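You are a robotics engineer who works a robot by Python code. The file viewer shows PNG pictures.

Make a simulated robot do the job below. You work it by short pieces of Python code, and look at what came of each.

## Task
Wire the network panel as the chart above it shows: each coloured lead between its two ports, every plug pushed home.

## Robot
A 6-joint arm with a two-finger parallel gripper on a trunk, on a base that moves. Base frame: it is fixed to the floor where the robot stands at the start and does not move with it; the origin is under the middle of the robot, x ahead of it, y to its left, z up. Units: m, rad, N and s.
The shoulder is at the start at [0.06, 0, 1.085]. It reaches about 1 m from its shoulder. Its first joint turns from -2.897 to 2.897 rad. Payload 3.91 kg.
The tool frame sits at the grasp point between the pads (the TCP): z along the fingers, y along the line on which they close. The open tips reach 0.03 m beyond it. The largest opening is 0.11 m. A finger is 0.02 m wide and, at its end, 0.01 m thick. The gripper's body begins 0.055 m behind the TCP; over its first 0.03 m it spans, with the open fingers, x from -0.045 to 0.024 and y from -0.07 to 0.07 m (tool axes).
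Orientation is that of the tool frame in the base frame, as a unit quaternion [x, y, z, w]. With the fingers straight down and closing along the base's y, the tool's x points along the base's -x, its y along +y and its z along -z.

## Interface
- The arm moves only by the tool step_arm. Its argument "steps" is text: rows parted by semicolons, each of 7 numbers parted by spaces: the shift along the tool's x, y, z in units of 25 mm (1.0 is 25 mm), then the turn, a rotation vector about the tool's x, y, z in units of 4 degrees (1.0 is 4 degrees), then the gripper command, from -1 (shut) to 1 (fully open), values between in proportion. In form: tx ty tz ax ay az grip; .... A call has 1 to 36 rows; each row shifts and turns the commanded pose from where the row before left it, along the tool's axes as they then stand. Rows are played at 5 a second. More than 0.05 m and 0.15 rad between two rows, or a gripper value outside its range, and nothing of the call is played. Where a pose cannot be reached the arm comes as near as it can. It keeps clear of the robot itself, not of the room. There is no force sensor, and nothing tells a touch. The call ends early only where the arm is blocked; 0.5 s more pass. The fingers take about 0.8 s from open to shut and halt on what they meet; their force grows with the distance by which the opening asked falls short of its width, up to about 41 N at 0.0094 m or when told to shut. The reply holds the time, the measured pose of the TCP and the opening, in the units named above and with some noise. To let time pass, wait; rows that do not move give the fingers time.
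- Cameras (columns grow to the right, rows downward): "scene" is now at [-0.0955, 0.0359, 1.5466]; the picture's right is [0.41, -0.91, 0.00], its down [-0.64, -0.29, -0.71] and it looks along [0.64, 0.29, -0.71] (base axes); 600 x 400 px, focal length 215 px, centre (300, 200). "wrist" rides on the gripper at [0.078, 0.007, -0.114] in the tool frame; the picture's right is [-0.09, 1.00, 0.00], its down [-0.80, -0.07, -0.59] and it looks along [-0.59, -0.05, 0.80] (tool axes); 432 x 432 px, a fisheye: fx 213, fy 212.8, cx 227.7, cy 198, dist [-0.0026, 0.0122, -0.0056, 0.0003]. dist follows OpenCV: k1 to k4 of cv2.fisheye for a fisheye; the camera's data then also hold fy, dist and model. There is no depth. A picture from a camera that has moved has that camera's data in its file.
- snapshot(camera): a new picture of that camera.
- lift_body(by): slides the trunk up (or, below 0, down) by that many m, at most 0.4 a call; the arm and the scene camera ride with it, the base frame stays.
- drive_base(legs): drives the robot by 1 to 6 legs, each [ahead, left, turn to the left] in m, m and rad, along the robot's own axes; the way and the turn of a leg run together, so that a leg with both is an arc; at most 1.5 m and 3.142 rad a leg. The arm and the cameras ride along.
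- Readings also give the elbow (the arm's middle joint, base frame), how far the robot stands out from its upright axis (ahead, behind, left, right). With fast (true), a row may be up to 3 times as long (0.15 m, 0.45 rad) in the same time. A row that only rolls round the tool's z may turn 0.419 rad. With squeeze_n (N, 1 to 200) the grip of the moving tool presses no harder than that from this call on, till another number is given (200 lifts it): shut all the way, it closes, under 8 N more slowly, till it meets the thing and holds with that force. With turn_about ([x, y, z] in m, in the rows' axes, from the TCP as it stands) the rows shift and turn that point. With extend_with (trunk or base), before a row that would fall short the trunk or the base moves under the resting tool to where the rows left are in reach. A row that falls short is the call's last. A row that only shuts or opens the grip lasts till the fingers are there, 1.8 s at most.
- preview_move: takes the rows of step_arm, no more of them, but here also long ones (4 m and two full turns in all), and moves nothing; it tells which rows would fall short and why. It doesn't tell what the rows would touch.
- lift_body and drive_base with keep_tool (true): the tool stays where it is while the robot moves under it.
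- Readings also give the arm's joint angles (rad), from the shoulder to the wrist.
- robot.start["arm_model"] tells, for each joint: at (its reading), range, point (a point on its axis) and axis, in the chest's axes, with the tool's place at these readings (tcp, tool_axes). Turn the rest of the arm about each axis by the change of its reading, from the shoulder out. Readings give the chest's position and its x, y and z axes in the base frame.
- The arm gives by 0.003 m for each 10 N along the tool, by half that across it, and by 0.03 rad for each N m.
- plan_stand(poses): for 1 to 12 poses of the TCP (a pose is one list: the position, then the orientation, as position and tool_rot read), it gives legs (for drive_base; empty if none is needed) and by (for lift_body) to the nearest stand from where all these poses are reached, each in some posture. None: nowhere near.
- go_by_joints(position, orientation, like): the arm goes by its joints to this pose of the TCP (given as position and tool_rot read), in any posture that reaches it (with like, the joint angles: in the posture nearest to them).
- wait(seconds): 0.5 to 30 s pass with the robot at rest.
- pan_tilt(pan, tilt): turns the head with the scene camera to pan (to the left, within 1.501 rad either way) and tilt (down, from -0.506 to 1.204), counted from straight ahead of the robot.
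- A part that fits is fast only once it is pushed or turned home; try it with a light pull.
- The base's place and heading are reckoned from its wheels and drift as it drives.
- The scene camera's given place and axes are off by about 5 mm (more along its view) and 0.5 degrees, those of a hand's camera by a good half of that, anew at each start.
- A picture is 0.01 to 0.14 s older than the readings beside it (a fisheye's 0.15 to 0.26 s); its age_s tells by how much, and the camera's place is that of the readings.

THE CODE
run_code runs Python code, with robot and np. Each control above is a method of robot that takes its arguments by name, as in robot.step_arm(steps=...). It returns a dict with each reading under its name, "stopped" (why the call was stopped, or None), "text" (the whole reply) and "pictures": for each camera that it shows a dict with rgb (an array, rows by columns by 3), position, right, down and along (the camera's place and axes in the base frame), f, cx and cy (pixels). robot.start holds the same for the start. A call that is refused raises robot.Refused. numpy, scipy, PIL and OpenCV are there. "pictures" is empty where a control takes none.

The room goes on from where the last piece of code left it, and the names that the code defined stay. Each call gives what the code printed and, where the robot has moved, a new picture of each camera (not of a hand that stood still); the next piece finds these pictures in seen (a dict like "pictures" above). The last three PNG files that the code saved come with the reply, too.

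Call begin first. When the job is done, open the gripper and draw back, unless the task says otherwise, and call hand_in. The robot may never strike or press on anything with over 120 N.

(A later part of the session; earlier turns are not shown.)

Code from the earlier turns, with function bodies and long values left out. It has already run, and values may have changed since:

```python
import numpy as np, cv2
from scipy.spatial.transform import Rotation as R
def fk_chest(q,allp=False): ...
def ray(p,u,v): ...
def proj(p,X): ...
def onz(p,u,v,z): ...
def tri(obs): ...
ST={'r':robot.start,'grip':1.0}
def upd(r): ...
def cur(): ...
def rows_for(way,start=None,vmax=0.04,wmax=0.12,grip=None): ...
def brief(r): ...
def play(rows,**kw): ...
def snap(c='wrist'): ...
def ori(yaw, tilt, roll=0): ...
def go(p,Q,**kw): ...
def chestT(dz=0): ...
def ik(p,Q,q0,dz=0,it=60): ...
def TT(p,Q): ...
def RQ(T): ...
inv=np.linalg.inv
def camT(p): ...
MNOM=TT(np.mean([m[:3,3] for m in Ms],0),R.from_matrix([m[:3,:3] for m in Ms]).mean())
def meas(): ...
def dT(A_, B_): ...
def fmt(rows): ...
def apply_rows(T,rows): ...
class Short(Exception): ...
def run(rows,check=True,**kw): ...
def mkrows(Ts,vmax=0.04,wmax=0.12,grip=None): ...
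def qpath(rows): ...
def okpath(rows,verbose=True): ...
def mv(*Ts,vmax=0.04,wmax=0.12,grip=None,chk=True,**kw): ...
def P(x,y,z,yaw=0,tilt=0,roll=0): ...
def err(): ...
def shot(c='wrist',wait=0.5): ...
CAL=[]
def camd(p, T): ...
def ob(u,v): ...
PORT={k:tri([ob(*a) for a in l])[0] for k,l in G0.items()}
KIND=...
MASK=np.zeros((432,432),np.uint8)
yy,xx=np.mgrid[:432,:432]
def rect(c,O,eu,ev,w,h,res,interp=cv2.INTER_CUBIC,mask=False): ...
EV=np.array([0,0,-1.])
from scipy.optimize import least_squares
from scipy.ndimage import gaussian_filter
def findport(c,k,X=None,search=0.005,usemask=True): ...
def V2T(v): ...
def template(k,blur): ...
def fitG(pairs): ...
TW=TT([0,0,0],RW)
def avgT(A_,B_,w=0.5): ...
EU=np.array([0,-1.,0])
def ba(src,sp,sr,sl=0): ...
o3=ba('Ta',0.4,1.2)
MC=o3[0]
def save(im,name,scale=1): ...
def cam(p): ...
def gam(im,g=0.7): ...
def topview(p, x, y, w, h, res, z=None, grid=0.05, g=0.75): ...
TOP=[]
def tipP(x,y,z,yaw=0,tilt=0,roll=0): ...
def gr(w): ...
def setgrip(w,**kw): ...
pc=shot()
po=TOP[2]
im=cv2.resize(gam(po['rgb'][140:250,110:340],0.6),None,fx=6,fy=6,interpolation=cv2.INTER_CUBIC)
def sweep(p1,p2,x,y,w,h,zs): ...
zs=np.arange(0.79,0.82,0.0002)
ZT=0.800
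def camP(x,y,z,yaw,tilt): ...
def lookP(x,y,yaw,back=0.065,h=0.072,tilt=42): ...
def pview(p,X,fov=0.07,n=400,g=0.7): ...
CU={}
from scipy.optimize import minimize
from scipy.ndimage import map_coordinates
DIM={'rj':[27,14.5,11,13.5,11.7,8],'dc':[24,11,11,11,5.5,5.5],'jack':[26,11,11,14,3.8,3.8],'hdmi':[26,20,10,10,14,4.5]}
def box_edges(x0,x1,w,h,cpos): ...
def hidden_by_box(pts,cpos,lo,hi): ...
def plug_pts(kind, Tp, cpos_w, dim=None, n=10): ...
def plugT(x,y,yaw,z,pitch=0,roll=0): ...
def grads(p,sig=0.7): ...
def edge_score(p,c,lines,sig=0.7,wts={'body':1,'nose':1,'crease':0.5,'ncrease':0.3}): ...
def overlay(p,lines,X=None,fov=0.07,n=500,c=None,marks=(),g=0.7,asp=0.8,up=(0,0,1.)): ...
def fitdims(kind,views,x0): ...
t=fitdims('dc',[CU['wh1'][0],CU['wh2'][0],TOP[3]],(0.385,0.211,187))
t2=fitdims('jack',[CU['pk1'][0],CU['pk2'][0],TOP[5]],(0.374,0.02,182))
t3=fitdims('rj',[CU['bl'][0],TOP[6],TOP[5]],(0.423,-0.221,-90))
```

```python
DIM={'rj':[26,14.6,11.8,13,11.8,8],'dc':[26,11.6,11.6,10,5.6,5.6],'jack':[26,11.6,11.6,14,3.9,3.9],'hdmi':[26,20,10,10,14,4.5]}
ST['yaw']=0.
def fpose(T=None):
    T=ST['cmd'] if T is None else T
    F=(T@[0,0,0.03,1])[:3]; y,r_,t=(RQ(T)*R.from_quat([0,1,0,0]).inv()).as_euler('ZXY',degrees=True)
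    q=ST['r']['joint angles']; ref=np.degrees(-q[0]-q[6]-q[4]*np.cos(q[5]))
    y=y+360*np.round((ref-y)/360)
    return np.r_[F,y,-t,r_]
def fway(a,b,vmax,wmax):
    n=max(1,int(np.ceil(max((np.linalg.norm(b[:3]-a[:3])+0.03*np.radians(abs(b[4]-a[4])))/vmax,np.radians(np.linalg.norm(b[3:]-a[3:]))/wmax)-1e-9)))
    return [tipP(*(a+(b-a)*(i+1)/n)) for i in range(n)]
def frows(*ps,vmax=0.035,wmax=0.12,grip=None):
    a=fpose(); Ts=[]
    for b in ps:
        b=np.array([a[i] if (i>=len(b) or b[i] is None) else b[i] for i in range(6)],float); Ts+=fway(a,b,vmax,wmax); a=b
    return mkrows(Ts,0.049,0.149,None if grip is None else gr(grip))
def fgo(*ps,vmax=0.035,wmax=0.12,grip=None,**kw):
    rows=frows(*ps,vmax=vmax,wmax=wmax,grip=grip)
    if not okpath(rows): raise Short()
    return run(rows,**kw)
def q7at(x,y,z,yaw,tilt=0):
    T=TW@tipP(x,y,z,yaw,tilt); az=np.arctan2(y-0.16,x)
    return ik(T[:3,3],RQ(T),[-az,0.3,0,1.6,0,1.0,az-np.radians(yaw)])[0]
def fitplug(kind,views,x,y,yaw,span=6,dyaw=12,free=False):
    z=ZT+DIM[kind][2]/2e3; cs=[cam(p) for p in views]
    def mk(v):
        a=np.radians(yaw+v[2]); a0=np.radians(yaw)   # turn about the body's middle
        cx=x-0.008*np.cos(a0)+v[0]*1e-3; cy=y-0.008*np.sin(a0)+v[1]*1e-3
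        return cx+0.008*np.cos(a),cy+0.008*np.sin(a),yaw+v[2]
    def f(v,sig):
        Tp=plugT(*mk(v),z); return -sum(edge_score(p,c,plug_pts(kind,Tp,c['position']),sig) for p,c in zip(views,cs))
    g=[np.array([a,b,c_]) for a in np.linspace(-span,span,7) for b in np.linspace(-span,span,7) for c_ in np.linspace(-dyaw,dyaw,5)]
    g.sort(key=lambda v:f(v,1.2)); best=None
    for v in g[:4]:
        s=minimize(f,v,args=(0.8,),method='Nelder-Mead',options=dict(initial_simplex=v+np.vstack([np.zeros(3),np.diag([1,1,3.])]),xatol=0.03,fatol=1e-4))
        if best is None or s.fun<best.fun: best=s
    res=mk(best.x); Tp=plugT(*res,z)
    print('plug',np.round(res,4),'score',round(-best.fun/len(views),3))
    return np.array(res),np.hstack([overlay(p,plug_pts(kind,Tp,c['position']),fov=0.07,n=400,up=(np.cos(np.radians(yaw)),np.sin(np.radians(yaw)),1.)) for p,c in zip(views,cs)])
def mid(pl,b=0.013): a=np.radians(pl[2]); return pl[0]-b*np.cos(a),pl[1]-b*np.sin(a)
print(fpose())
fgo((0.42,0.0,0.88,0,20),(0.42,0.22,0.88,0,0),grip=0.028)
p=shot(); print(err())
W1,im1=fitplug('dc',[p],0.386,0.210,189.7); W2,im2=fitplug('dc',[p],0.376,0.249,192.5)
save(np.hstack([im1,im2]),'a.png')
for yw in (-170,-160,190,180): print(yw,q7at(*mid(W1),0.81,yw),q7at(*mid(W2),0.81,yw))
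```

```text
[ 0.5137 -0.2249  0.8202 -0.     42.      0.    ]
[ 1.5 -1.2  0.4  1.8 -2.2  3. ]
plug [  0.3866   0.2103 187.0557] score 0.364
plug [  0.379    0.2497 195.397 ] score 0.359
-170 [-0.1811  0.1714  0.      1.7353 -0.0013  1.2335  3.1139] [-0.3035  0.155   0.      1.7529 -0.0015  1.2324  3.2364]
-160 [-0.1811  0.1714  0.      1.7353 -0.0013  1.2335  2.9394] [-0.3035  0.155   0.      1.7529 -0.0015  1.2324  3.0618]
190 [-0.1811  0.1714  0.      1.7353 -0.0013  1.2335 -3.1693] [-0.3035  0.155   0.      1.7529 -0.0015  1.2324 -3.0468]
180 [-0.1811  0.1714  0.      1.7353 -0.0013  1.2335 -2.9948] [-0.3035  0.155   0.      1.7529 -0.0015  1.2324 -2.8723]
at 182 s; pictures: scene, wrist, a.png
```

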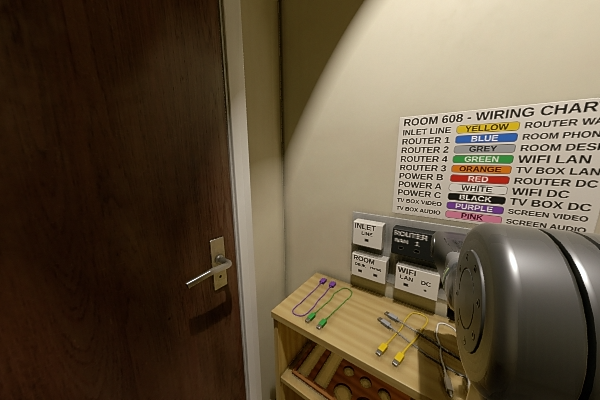

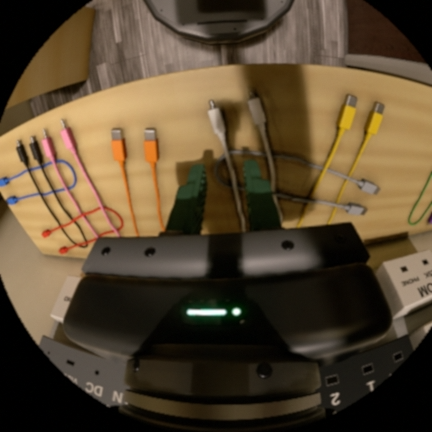

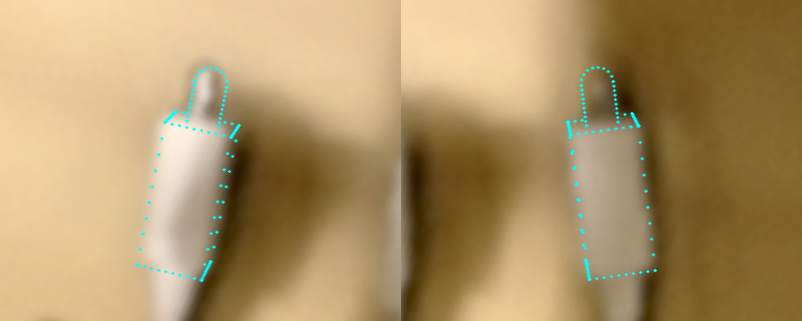

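```python
def close(n=30):
    r=run([[0,0,0,0,0,0,-1]],squeeze_n=n); r=upd(robot.wait(seconds=0.5)); print('opening',r['opening']); return r['opening']
def opn(w=0.028):
    r=run([[0,0,0,0,0,0,gr(w)]]); return r
x,y=mid(W1)
fgo((x,y,0.85,-160,0),wmax=0.14)
p=shot(); print(err(),ST['r']['joint angles'])
W1,im1=fitplug('dc',[p],*W1,span=3,dyaw=5); x,y=mid(W1)
fgo((x,y,0.815)); fgo((x,y,ZT+0.002),vmax=0.01); print(err())
close(20); pa=shot(wait=0)
fgo((x,y,0.83),vmax=0.015); fgo((0.385,0.185,0.83,-70),vmax=0.015,wmax=0.1); pb=shot()
save(np.hstack([im1,cv2.resize(gam(pa['rgb'][100:260,140:310]),(340,321),interpolation=cv2.INTER_CUBIC)]),'a.png')
```

```text
[ 0.7 -1.8 -0.3  2.1 -1.8  5. ] [-0.168, 0.136, 0.0, 1.655, 0.003, 1.349, 2.922]
plug [  0.3851   0.2091 189.0305] score 0.339
[-0.3 -2.4 -1.9  3.8  2.3  5. ]
opening 0.0111
at 195 s; pictures: scene, wrist, a.png
```

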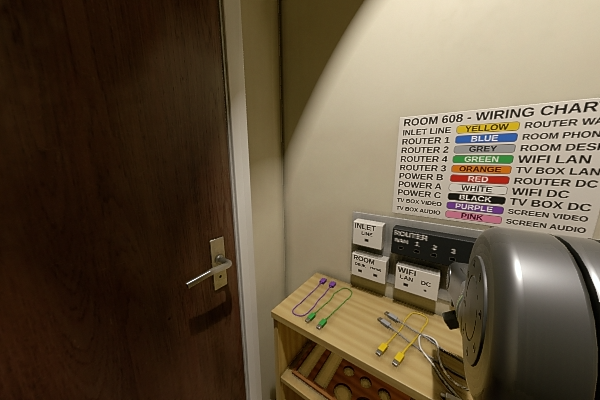

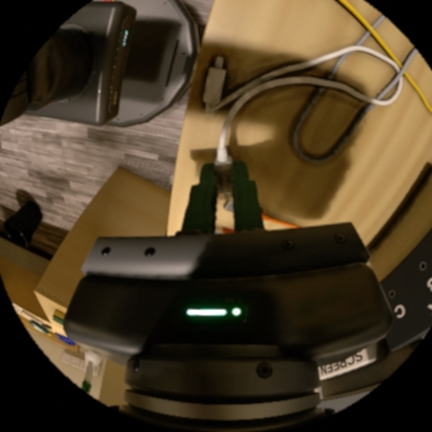

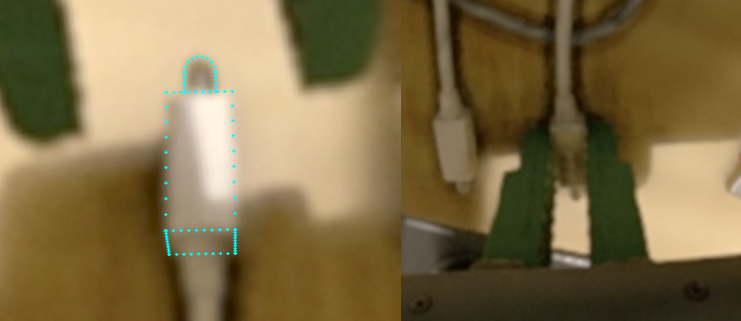

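```python
save(topview(pb,0.46,0.26,0.3,0.3,0.0004),'a.png'); save(gam(pb['rgb'][30:200,170:420]),'b.png',4)
```

```text
at 195 s; pictures: a.png, b.png
```

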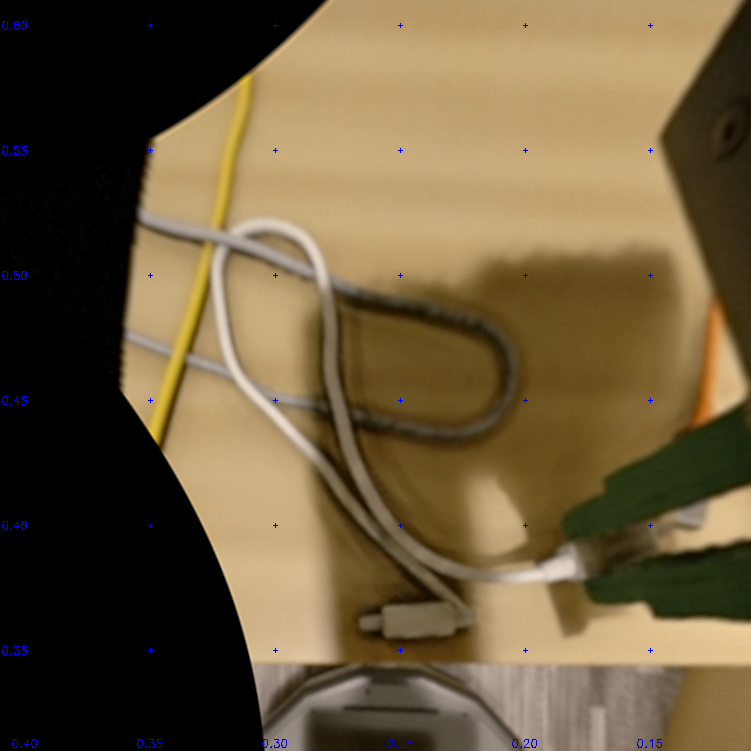

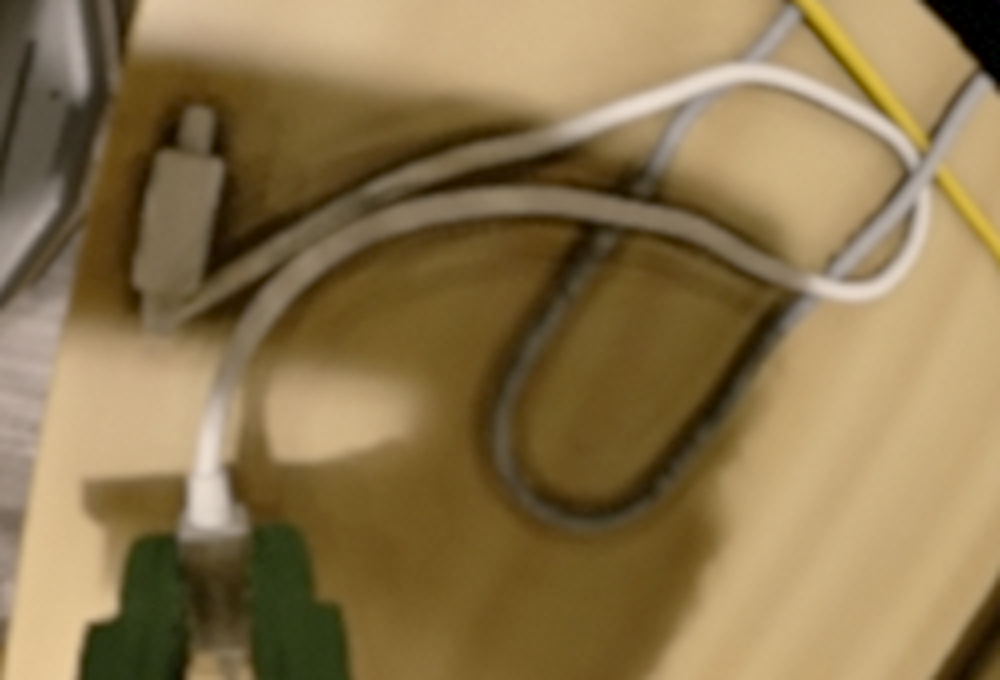

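```python
fgo((0.418,0.181,0.825,-70),vmax=0.008); pa=shot()
fgo((0.418,0.181,ZT+0.0025,-70),vmax=0.006); opn(0.026)
fgo((0.418,0.181,0.845,-70),vmax=0.015); p=shot()
a=np.radians(-70); W1,im1=fitplug('dc',[p],0.418+0.013*np.cos(a),0.181+0.013*np.sin(a),-70)
save(np.hstack([topview(q,0.45,0.24,0.26,0.26,0.0005) for q in (pa,p)]),'a.png'); save(im1,'b.png')
```

```text
plug [  0.4275   0.1679 -10.3453] score 0.232
at 201 s; pictures: scene, wrist, a.png, b.png
```

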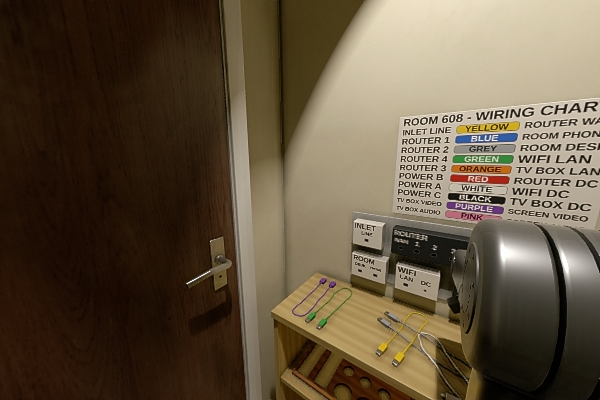

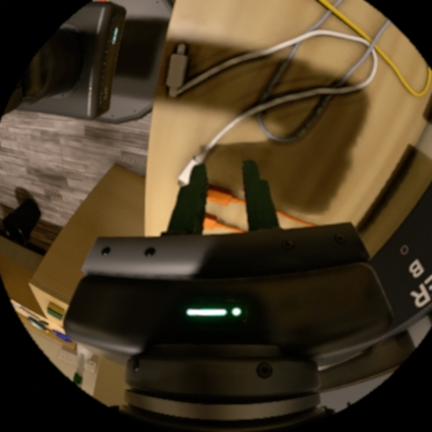

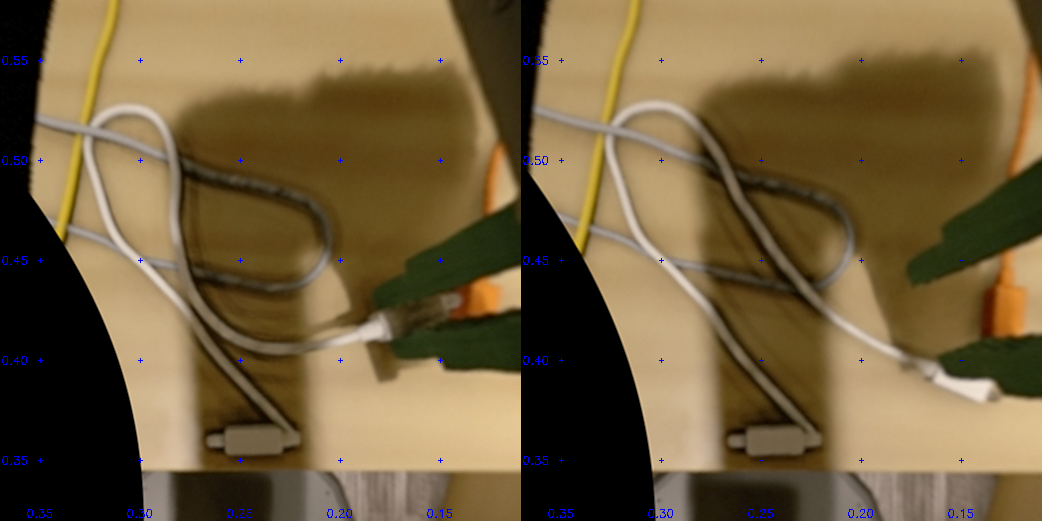

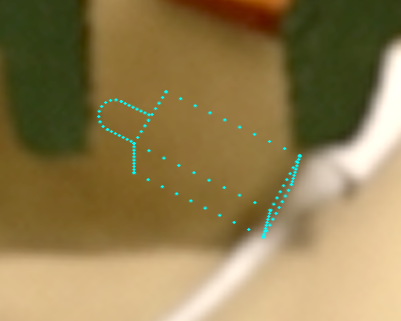

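```python
fgo((0.418,0.181,0.87,-70),(0.44,0.16,0.87,0)); p=shot()
save(topview(p,0.43,0.18,0.26,0.2,0.0003),'a.png')
```

```text
at 204 s; pictures: scene, wrist, a.png
```

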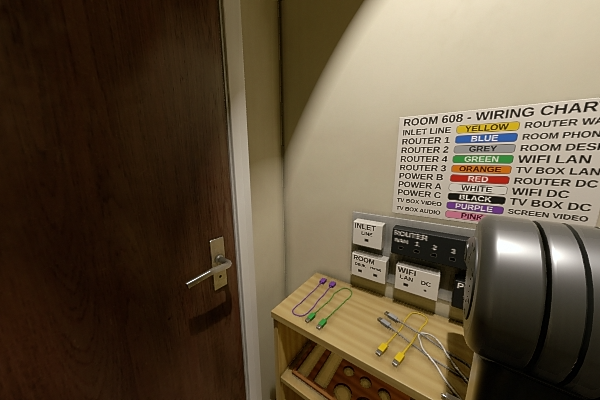

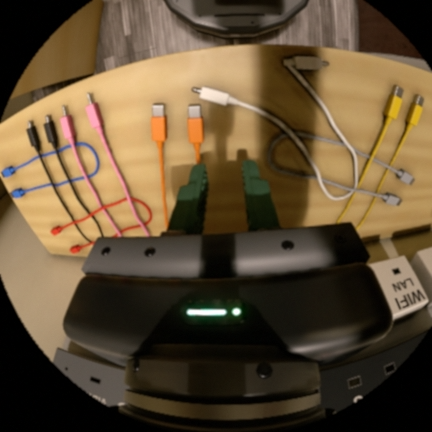

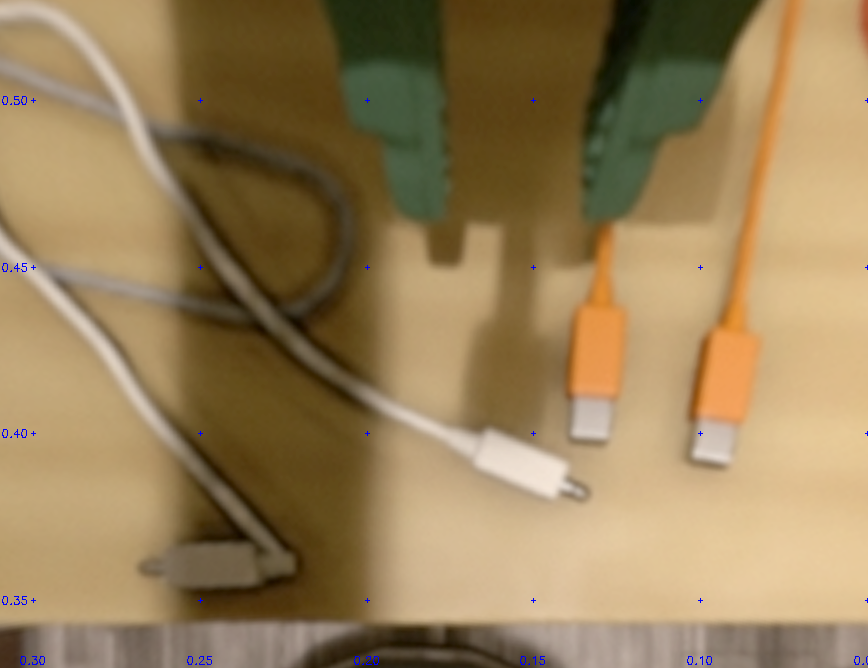

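```python
def anchor(g=0.35,gr_=0.1):
    e=dT(ST['cmd'],meas())*1e-3
    if np.linalg.norm(e[:3])>0.005: print('large deviation',e*1e3); return
    T=ST['cmd'].copy(); T[:3,3]+=g*e[:3]; T[:3,:3]=R.from_rotvec(gr_*e[3:]).as_matrix()@T[:3,:3]; ST['cmd']=T
def fgo(*ps,vmax=0.035,wmax=0.12,grip=None,free=True,**kw):
    rows=frows(*ps,vmax=vmax,wmax=wmax,grip=grip)
    if not okpath(rows): raise Short()
    r=run(rows,**kw)
    if free: anchor()
    return r
def fitplug(kind,views,x,y,yaw,span=4,dyaw=8):
    z=ZT+DIM[kind][2]/2e3; cs=[cam(p) for p in views]
    def mk(v):
        a=np.radians(yaw+v[2]); a0=np.radians(yaw)
        cx=x-0.008*np.cos(a0)+v[0]*1e-3; cy=y-0.008*np.sin(a0)+v[1]*1e-3
        return cx+0.008*np.cos(a),cy+0.008*np.sin(a),yaw+v[2]
    def f(v,sig):
        Tp=plugT(*mk(v),z); return -sum(edge_score(p,c,plug_pts(kind,Tp,c['position']),sig) for p,c in zip(views,cs))+0.01*((v/[span,span,dyaw])**2).sum()
    g=[np.array([a,b,c_]) for a in np.linspace(-span,span,7) for b in np.linspace(-span,span,7) for c_ in np.linspace(-dyaw,dyaw,5)]
    g.sort(key=lambda v:f(v,1.2)); best=None
    for v in g[:4]:
        s=minimize(f,v,args=(0.8,),method='Nelder-Mead',options=dict(initial_simplex=v+np.vstack([np.zeros(3),np.diag([1,1,3.])]),xatol=0.03,fatol=1e-4))
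        if best is None or s.fun<best.fun: best=s
    res=mk(best.x); Tp=plugT(*res,z)
    print('plug',np.round(res,4),'score',round(-best.fun/len(views),3))
    return np.array(res),np.hstack([overlay(p,plug_pts(kind,Tp,c['position']),fov=0.06,n=340,up=(np.cos(np.radians(yaw)),np.sin(np.radians(yaw)),1.)) for p,c in zip(views,cs)])
W1,im1=fitplug('dc',[p],0.386,0.142,-113); x,y=mid(W1); yw=W1[2]
fgo((x,y,0.86,yw,0)); fgo((x,y,0.835,yw,0),grip=0.022); p1=shot()
W1,im2=fitplug('dc',[p1],*W1,span=2,dyaw=4); x,y=mid(W1); yw=W1[2]
fgo((x,y,0.835,yw,40)); fgo((x,y,0.822)); 
fgo((x,y,ZT+0.0064+0.0012),vmax=0.008); print(err()); p2=shot()
save(np.hstack([im1,im2,overlay(p2,plug_pts('dc',plugT(*W1,ZT+0.0058),cam(p2)['position']),fov=0.06,n=340)]),'a.png')
```

```text
plug [   0.3856    0.1419 -112.9241] score 0.293
plug [   0.3857    0.1412 -112.6662] score 0.346
[-0.4 -0.6  0.5  1.  -0.9  0.8]
at 213 s; pictures: scene, wrist, a.png
```

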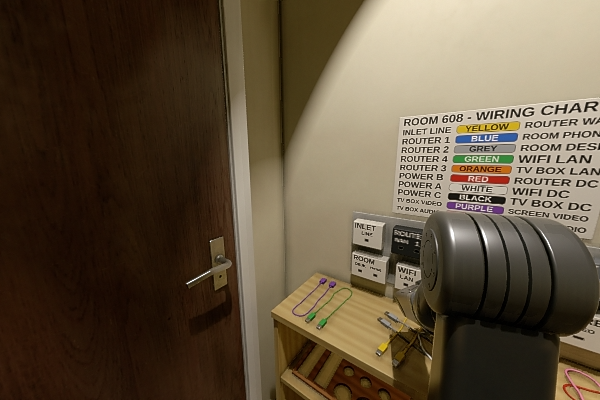

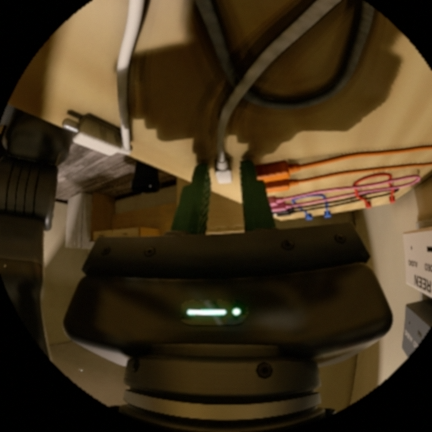

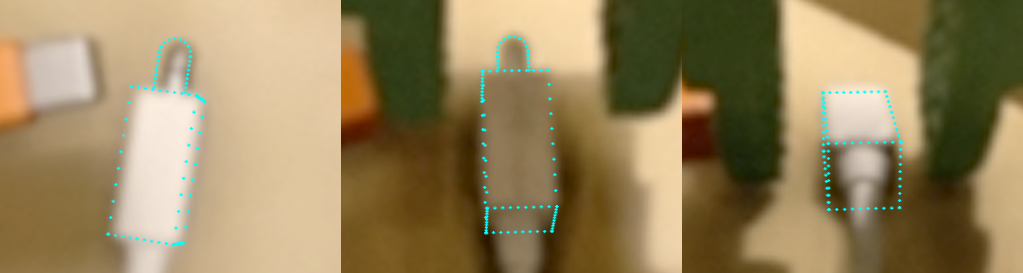

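```python
Tg=cam(p2); Tgrasp=p2['Ta']
HOLD={'kind':'dc','T':inv(Tgrasp)@plugT(*W1,ZT+0.0058)}
print(HOLD['T'])
close(30); p3=shot(wait=0)
fgo((x,y,0.84),vmax=0.012); fgo((0.45,0.16,0.92,-90),vmax=0.02); p4=shot()
def handview(p,Th=None,kind=None,n=400,fov=0.04,marks=()):
    Th=HOLD['T'] if Th is None else Th; kind=kind or HOLD['kind']
    c=camd(p,MC); return overlay(p,plug_pts(kind,Th,c['position']),X=(Th@[-0.008,0,0,1])[:3],c=c,fov=fov,n=n,up=Th[:3,2],marks=marks)
HOLD['T'][1,3]=0.0005
save(np.hstack([handview(q) for q in (p2,p3,p4)]),'a.png')
```

```text
[[-0.7677 -0.0004 -0.6408 -0.0078]
 [ 0.0004  1.     -0.0011 -0.0006]
 [ 0.6408 -0.0011 -0.7677  0.0397]
 [ 0.      0.      0.      1.    ]]
opening 0.011
at 219 s; pictures: scene, wrist, a.png
```

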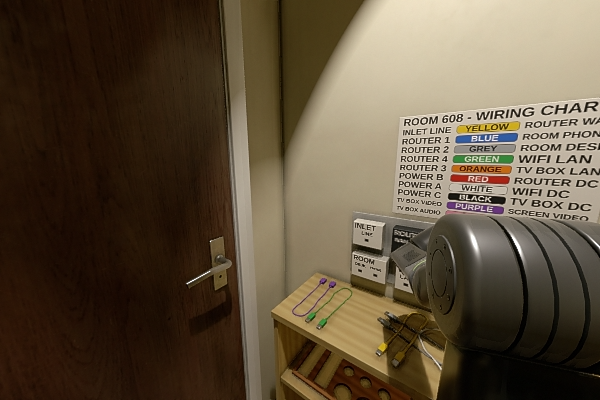

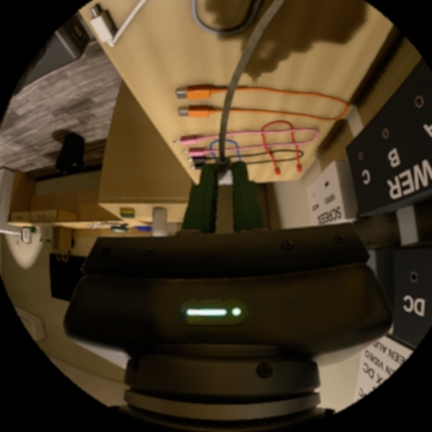

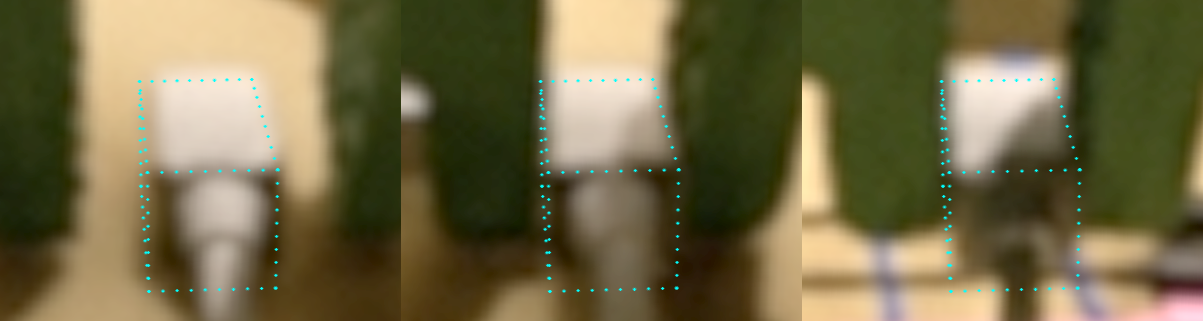

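```python
p5=shot(wait=3); close(200); p6=shot(wait=0); p7=shot(wait=3)
save(np.hstack([handview(q) for q in (p4,p5,p6,p7)]),'a.png')
fgo((0.46,0.10,0.98,-45),vmax=0.02); fgo((0.48,0.05,1.0,0),vmax=0.02); p8=shot()
upd(robot.pan_tilt(pan=0.0,tilt=0.55)); S=shot('scene'); save(gam(S['rgb'][100:330,150:450]),'b.png',3)
save(handview(p8),'c.png')
```

```text
opening 0.0106
at 232 s; pictures: scene, wrist, a.png, b.png, c.png
```

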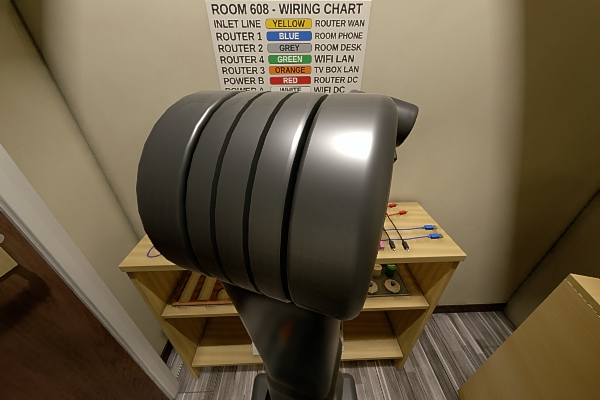

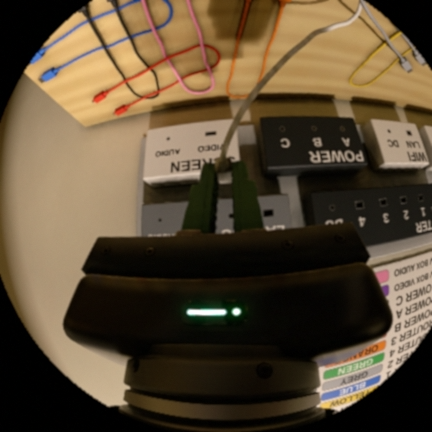

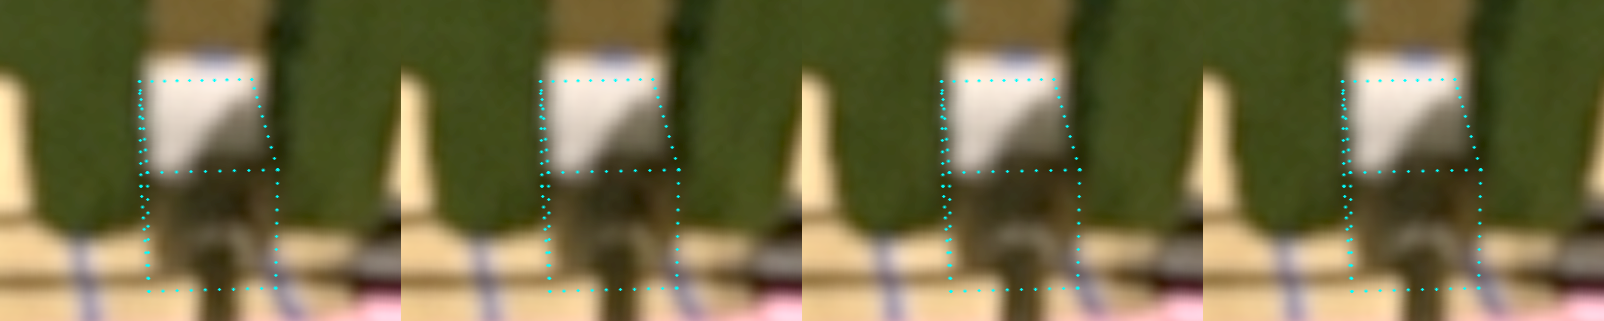

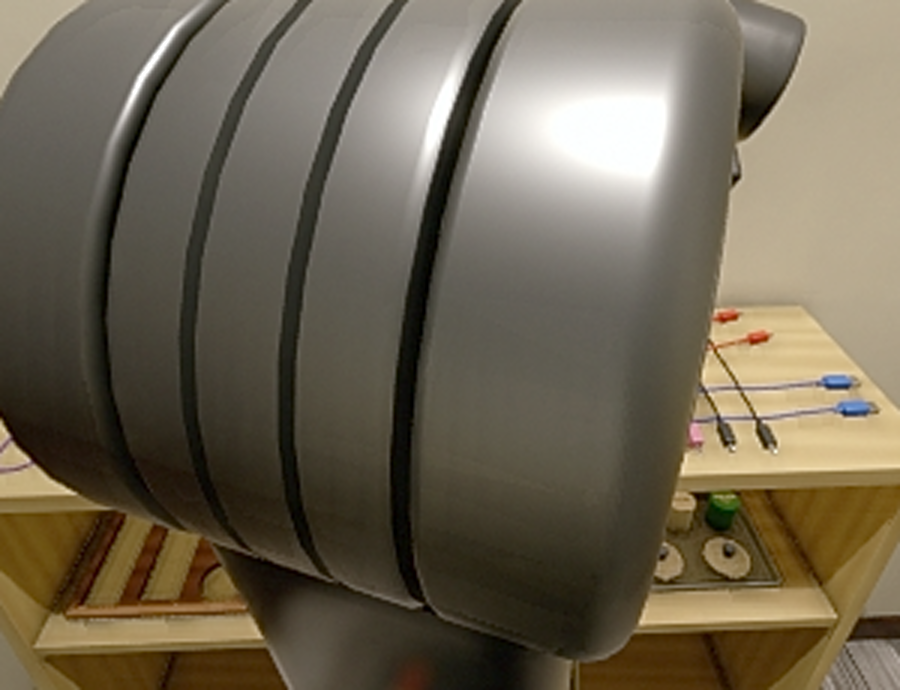

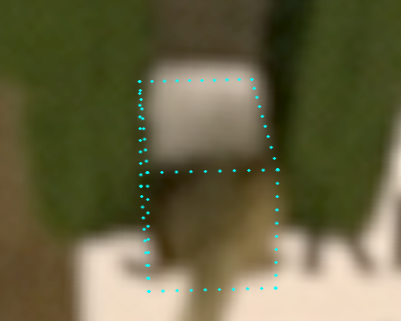

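```python
for p,d in zip(CAL,o3[2]): p['Tv']=p['Ta']@V2T(d)
XF=0.5905; MRES=0.00025; MW,MH=0.72,0.26; MO=np.array([XF,0.25,0.98])
acc=0;wsum=0
us=np.arange(int(round(MW/MRES))+1)*MRES-MW/2; vs=np.arange(int(round(MH/MRES))+1)*MRES-MH/2
XX=MO+us[None,:,None]*EU+vs[:,None,None]*EV
for p in CAL:
    c=cam(p); im,m=rect(c,MO,EU,EV,MW,MH,MRES,mask=True)
    d=XX-c['position']; n=np.linalg.norm(d,axis=2); w=((d[...,0]/n)/n*0.2)**8*np.clip(cv2.distanceTransform(1-m,cv2.DIST_L2,3)/30,0,1)**2
    acc=acc+im*w[...,None]; wsum=wsum+w
MOS=(acc/(wsum[...,None]+1e-12)).astype(np.float32)
im=gam(MOS,0.6).copy()
for k,X in PORT.items(): cv2.drawMarker(im,(int(round((MO[1]+MW/2-X[1])/MRES)),int(round((MO[2]+MH/2-X[2])/MRES))),(255,0,0),cv2.MARKER_CROSS,14,2)
save(cv2.resize(im,None,fx=0.625,fy=0.625,interpolation=cv2.INTER_AREA),'a.png')
```

```text
at 232 s; pictures: a.png
```

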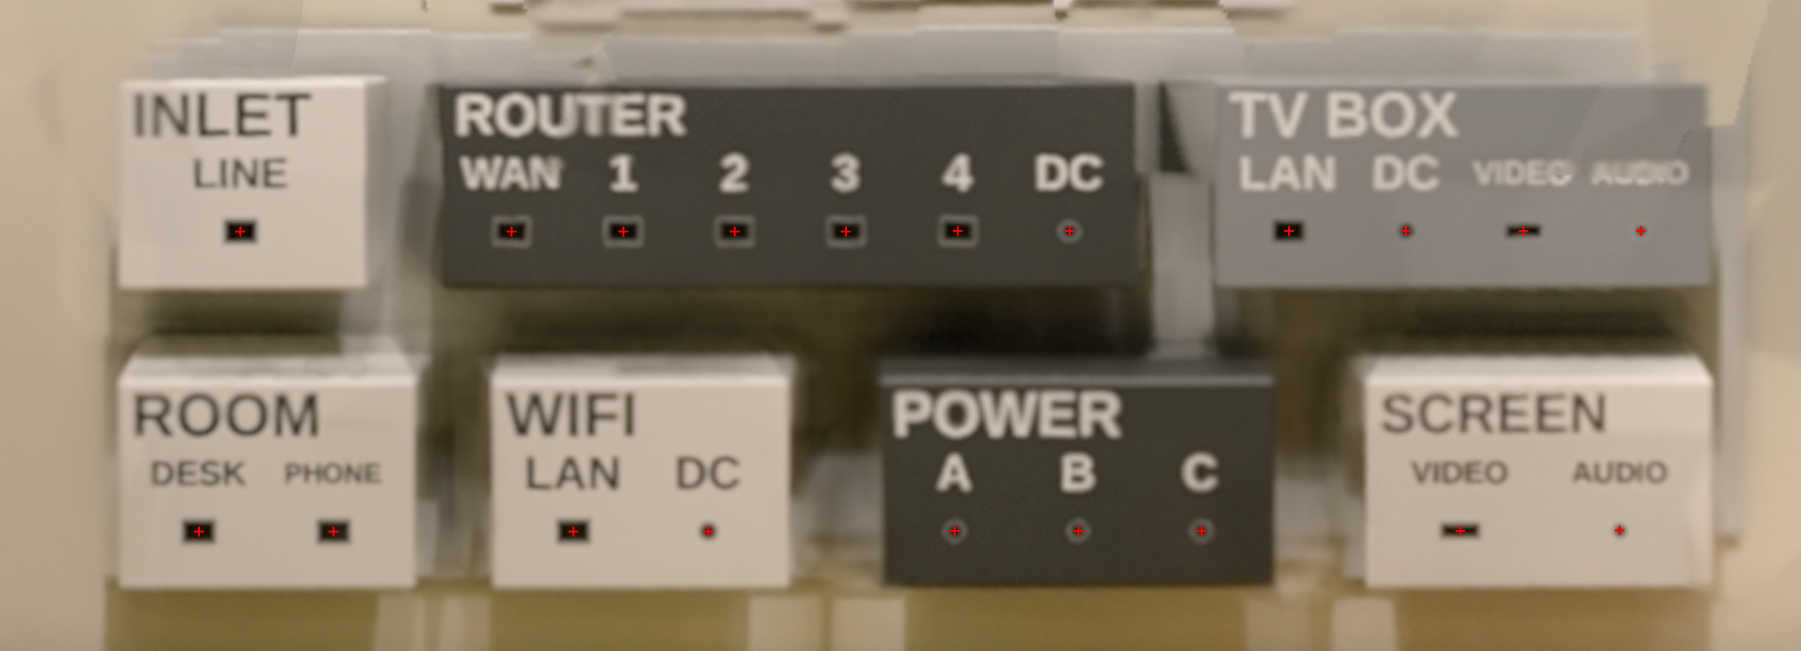

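```python
MG=MOS.mean(2)
FE=[]
def addf(u,v,w=17,h=19):
    uu=int(round(u/0.625)); vv=int(round(v/0.625)); a=int(w/0.25/2); b=int(h/0.25/2)
    FE.append((MO+us[uu]*EU+vs[vv]*EV,MG[vv-b:vv+b+1,uu-a:uu+a+1].copy()))
for v,spans in ((115,[(145,300),(470,530),(640,675),(1245,1445)]),(174,[(205,275),(475,545),(623,623),(734,734),(846,846),(958,958),(1050,1088),(1255,1322),(1388,1425),(1490,1525),(1610,1675)]),
                (415,[(150,305),(522,622),(908,1108),(1395,1595)]),(473,[(165,232),(298,368),(540,606),(690,727),(954,954),(1078,1078),(1200,1200),(1425,1495),(1585,1655)])):
    for a,b in spans:
        for u in np.linspace(a,b,1+int(round((b-a)/36))): addf(u,v,h=21 if v in(115,415) else 19)
for k,X in PORT.items():
    addf((0.61-X[1])/0.0004,(1.11-X[2])/0.0004,*( (20,16) if KIND[k] in('rj','hdmi') else (14,14)))
MASKO=MASK.copy(); MASKC=np.zeros((432,432),np.uint8)
for poly in ([(196,160),(252,157),(270,232),(176,238)],[(85,234),(366,220),(400,330),(340,431),(110,431),(55,330)]): cv2.fillPoly(MASKC,[np.array(poly,np.int32)],1)
MASKC[np.hypot(xx-227.7,yy-198)>222]=1
def localize(p,verbose=True,search=0.003):
    global MASK
    MASK=MASKC if p['read']['opening']<0.035 else MASKO
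    p.pop('Tv',None); c=cam(p); Xs=[];U=[];Wt=[]
    for X,t in FE:
        d=X-c['position']; n=np.linalg.norm(d)
        if d[0]/n<0.72 or n>0.3: continue
        im,m=rect(c,X,EU,EV,(t.shape[1]-1)*MRES+2*search,(t.shape[0]-1)*MRES+2*search,MRES,mask=True)
        k=int(search/MRES)
        if m[k-4:-k+4,k-4:-k+4].mean()>0.01: continue
        s=cv2.matchTemplate(im.astype(np.float32).mean(2),t,cv2.TM_CCOEFF_NORMED); j,i=np.unravel_index(s.argmax(),s.shape)
        if not(0<j<s.shape[0]-1 and 0<i<s.shape[1]-1) or s.max()<0.9: continue
        dj=(s[j-1,i]-s[j+1,i])/(2*(s[j-1,i]-2*s[j,i]+s[j+1,i])); di=(s[j,i-1]-s[j,i+1])/(2*(s[j,i-1]-2*s[j,i]+s[j,i+1]))
        Xs.append(X); U.append(proj(c,X+EU*((i+di)-(s.shape[1]-1)/2)*MRES+EV*((j+dj)-(s.shape[0]-1)/2)*MRES))
    if len(Xs)<2: print('localize: too few',len(Xs)); p['Tv']=p['Ta']; return p['Tv']
    Xs=np.array(Xs);U=np.array(U); T0=p['Ta']
    f=lambda v:np.r_[((proj(camd(p,T0@V2T(v)@MC),Xs)-U)/0.15).ravel(),v/[.8,.8,.8,2,2,2]]
    s=least_squares(f,np.zeros(6),loss='soft_l1'); p['Tv']=T0@V2T(s.x)
    if verbose: print('loc n',len(Xs),'rms',(f(s.x)[:-6]*0.15).std().round(2),'vs cmd',dT(p['cmd'],p['Tv']).round(1))
    return p['Tv']
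def plug_target(k,gap,dy=0,dz=0):
    # plug frame with its nose tip `gap` in front of the face
    l=DIM[HOLD['kind']][3]*1e-3; X=PORT[k]
    return TT([XF-gap-l,X[1]+dy,X[2]+dz],np.eye(3))
def toolfor(Tp): return Tp@inv(HOLD['T'])
fgo((0.48,0.15,0.96,0),vmax=0.02)
mv(toolfor(plug_target('pow_a',0.06)),vmax=0.02); anchor()
mv(toolfor(plug_target('pow_a',0.025)),vmax=0.015); anchor()
p=shot(); localize(p)
Xp=(inv(p['Tv'])@np.r_[PORT['pow_a'],1])[:3]
save(handview(p,n=600,fov=0.05,marks=[(Xp,(255,0,0))]),'a.png')
```

```text
loc n 11 rms 0.05 vs cmd [-0.5 -0.1  0.6  0.6 -2.2 -0.4]
at 238 s; pictures: scene, wrist, a.png
```

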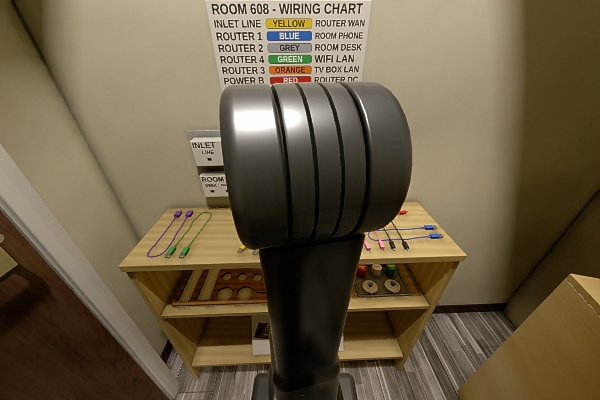

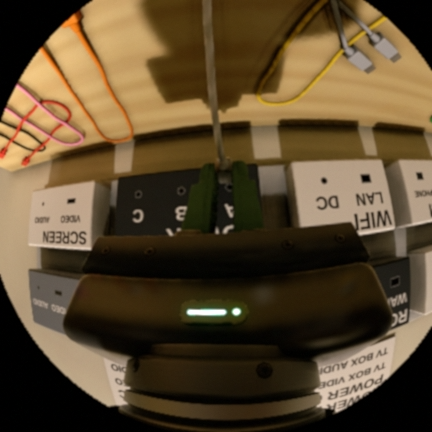

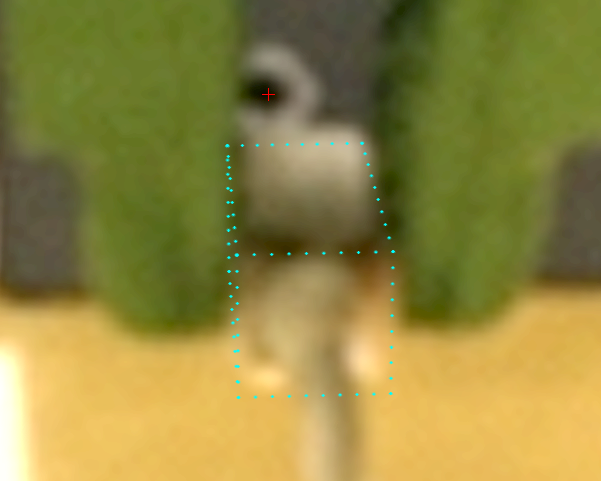

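```python
def nudge(dx=0,dy=0,dz=0,pitch=0):  # mm / deg in the plug's frame; pitch>0 = nose up, about the body's middle
    HOLD['T']=HOLD['T']@TT(np.array([dx,dy,dz])*1e-3,np.eye(3))@TT([-0.013,0,0],R.from_euler('y',-pitch,degrees=True))@TT([0.013,0,0],np.eye(3))
def tipof(T): return (T@HOLD['T']@[DIM[HOLD['kind']][3]*1e-3,0,0,1])[:3]
def tiprel(T,k): X=PORT[k]; return ((tipof(T)-[XF,X[1],X[2]])*1e3).round(2)
def vis_anchor(k,verbose=True):
    p=shot(wait=0.5); Tv=localize(p,False); ST['cmd'][:3,3]+=tipof(Tv)-tipof(ST['cmd'])
    if verbose: print('tip rel port',tiprel(Tv,k))
    return p
def line_up(k,gap=0.003,dy=0,dz=0):
    for g in (0.010,gap):
        mv(toolfor(plug_target(k,g,dy,dz)),vmax=0.008); p=vis_anchor(k)
    for i in range(3):
        e=tiprel(ST['cmd'],k)[1:]-np.array([dy,dz])*1e3
        if np.abs(e).max()<0.25: break
        mv(toolfor(plug_target(k,gap,dy,dz))); p=vis_anchor(k)
    return p
def push_to(k,depth,dy=0,dz=0,vmax=0.0015):
    mv(toolfor(plug_target(k,-depth,dy,dz)),vmax=vmax,chk=False)
    p=shot(wait=0.5); Tv=localize(p,False); a=tiprel(Tv,k)
    print('cmd depth %.1f  vis'%(depth*1e3),a,' read',tiprel(p['Tm'],k),'rot',dT(p['cmd'],p['Tm'])[3:].round(0)); return p,a
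def portmark(p,k): return [((inv(p['Tv'])@np.r_[PORT[k],1])[:3],(255,0,0))]
nudge(dy=-0.3,dz=1.3)
k='pow_a'; p0=line_up(k); ims=[handview(p0,marks=portmark(p0,k))]
for d in (0.001,0.003,0.005,0.007):
    p,a=push_to(k,d); 
    if d*1e3-a[0]>2: break
ims.append(handview(p,marks=portmark(p,k))); save(np.hstack(ims),'a.png')
```

```text
tip rel port [-10.03  -0.23   0.18]
tip rel port [-3.25 -0.16  0.11]
cmd depth 1.0  vis [ 1.2  -0.1   0.23]  read [2.66 0.23 0.49] rot [0. 1. 0.]
cmd depth 3.0  vis [ 2.2  -0.07  0.22]  read [2.98 0.45 0.3 ] rot [ 2.  2. -1.]
cmd depth 5.0  vis [ 3.46 -0.11  0.22]  read [ 4.09  0.04 -0.12] rot [2. 6. 0.]
cmd depth 7.0  vis [ 4.43 -0.14  0.26]  read [3.4  0.78 0.42] rot [-0.  7.  1.]
at 248 s; pictures: scene, wrist, a.png
```

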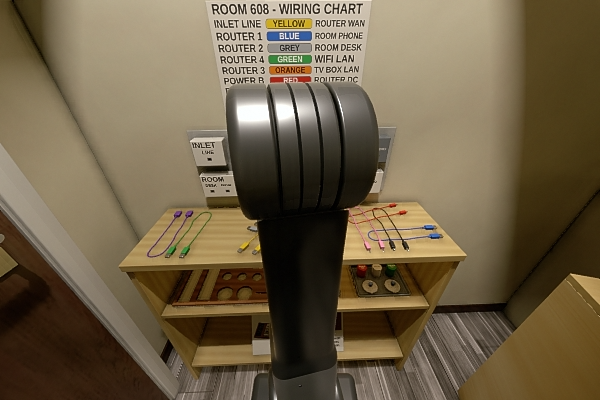

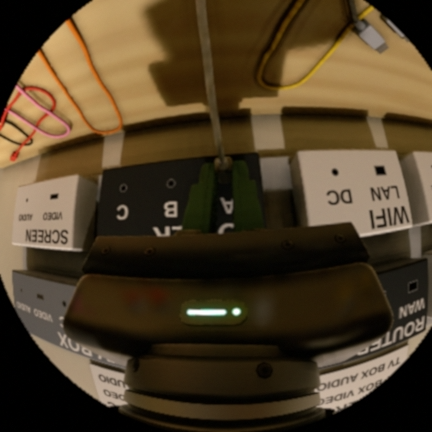

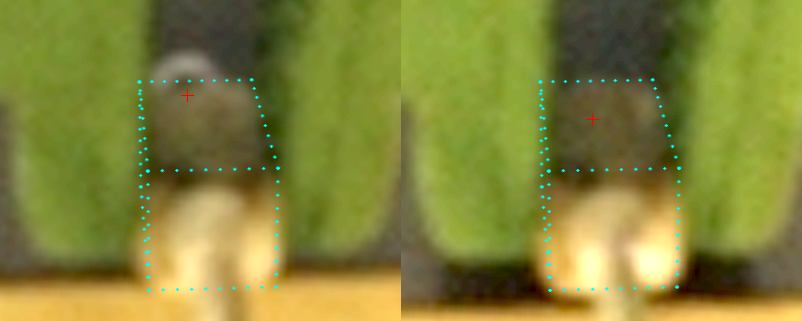

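```python
ims=[]
for d in (0.0085,0.010,0.0115,0.013,0.0145):
    p,a=push_to(k,d); ims.append(handview(p,n=300,marks=portmark(p,k)))
    if d*1e3-a[0]>4.5: break
save(np.hstack(ims),'a.png')
```

```text
cmd depth 8.5  vis [ 5.29 -0.14  0.22]  read [ 5.43 -0.33  0.33] rot [ 1. 13.  0.]
cmd depth 10.0  vis [ 5.99 -0.06  0.16]  read [4.98 0.72 0.06] rot [-2. 15. -4.]
cmd depth 11.5  vis [ 8.9  -0.14  0.2 ]  read [8.83 0.26 0.56] rot [ 2. 15. -0.]
cmd depth 13.0  vis [ 9.76 -0.14  0.16]  read [10.55  0.03  0.41] rot [ 2. 14.  1.]
cmd depth 14.5  vis [ 9.98 -0.1   0.11]  read [10.37  0.01  1.24] rot [-1. 15. -3.]
at 253 s; pictures: scene, wrist, a.png
```

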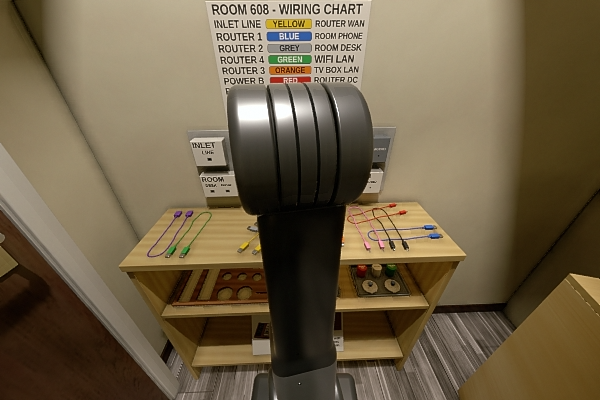

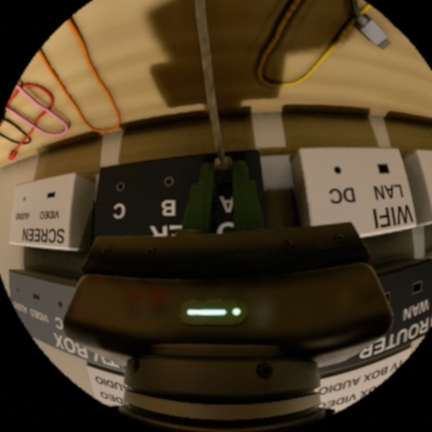

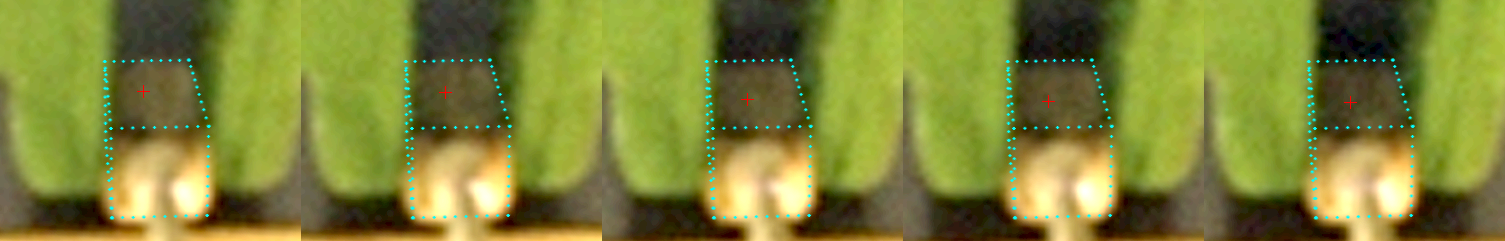

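```python
for d in (0.0105,0.0095,0.0085,0.0125,0.0105): p,a=push_to(k,d)
pre=p
opn(0.022); p1=shot(); localize(p1)
f=fpose(); fgo((f[0]-0.012,f[1],f[2]+0.025),vmax=0.012,free=False); fgo((f[0]-0.04,f[1],f[2]+0.05),vmax=0.02); p2=shot(); localize(p2)
def seatview(p,k,n=400):
    Tp=TT([XF,PORT[k][1],PORT[k][2]],np.eye(3)); return overlay(p,plug_pts(KIND[k],Tp,cam(p)['position'])[:9],X=Tp[:3,3]-[0.012,0,0],fov=0.06,n=n)
fgo((0.49,0.30,0.93,-15,15)); p3=shot(); localize(p3)
save(np.hstack([seatview(q,k) for q in (p1,p2,p3)]),'a.png')
fgo((0.45,0.24,0.93,0,0)); p4=shot(); save(topview(p4,0.47,0.25,0.5,0.32,0.0005),'b.png')
```

```text
cmd depth 10.5  vis [10.07 -0.14  0.18]  read [10.94 -0.26  0.19] rot [1. 6. 1.]
cmd depth 9.5  vis [10.07 -0.15  0.18]  read [10.93 -0.2   0.2 ] rot [1. 7. 1.]
cmd depth 8.5  vis [10.01 -0.14  0.19]  read [11.49  0.4   0.83] rot [1. 4. 0.]
cmd depth 12.5  vis [10.11 -0.17  0.17]  read [10.66 -0.4  -0.42] rot [ 1. 10.  1.]
cmd depth 10.5  vis [10.06 -0.15  0.19]  read [11.13 -0.4   0.49] rot [-0.  7.  0.]
loc n 13 rms 0.08 vs cmd [ 1.  -0.   0.9 -0.6 -0.6 -0.3]
loc n 21 rms 0.06 vs cmd [ 0.4  0.5  0.8 -0.6  0.8 -0.1]
loc n 9 rms 0.04 vs cmd [ 0.5 -0.8  0.3 -1.1 -1.1 -0.7]
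at 266 s; pictures: scene, wrist, a.png, b.png
```

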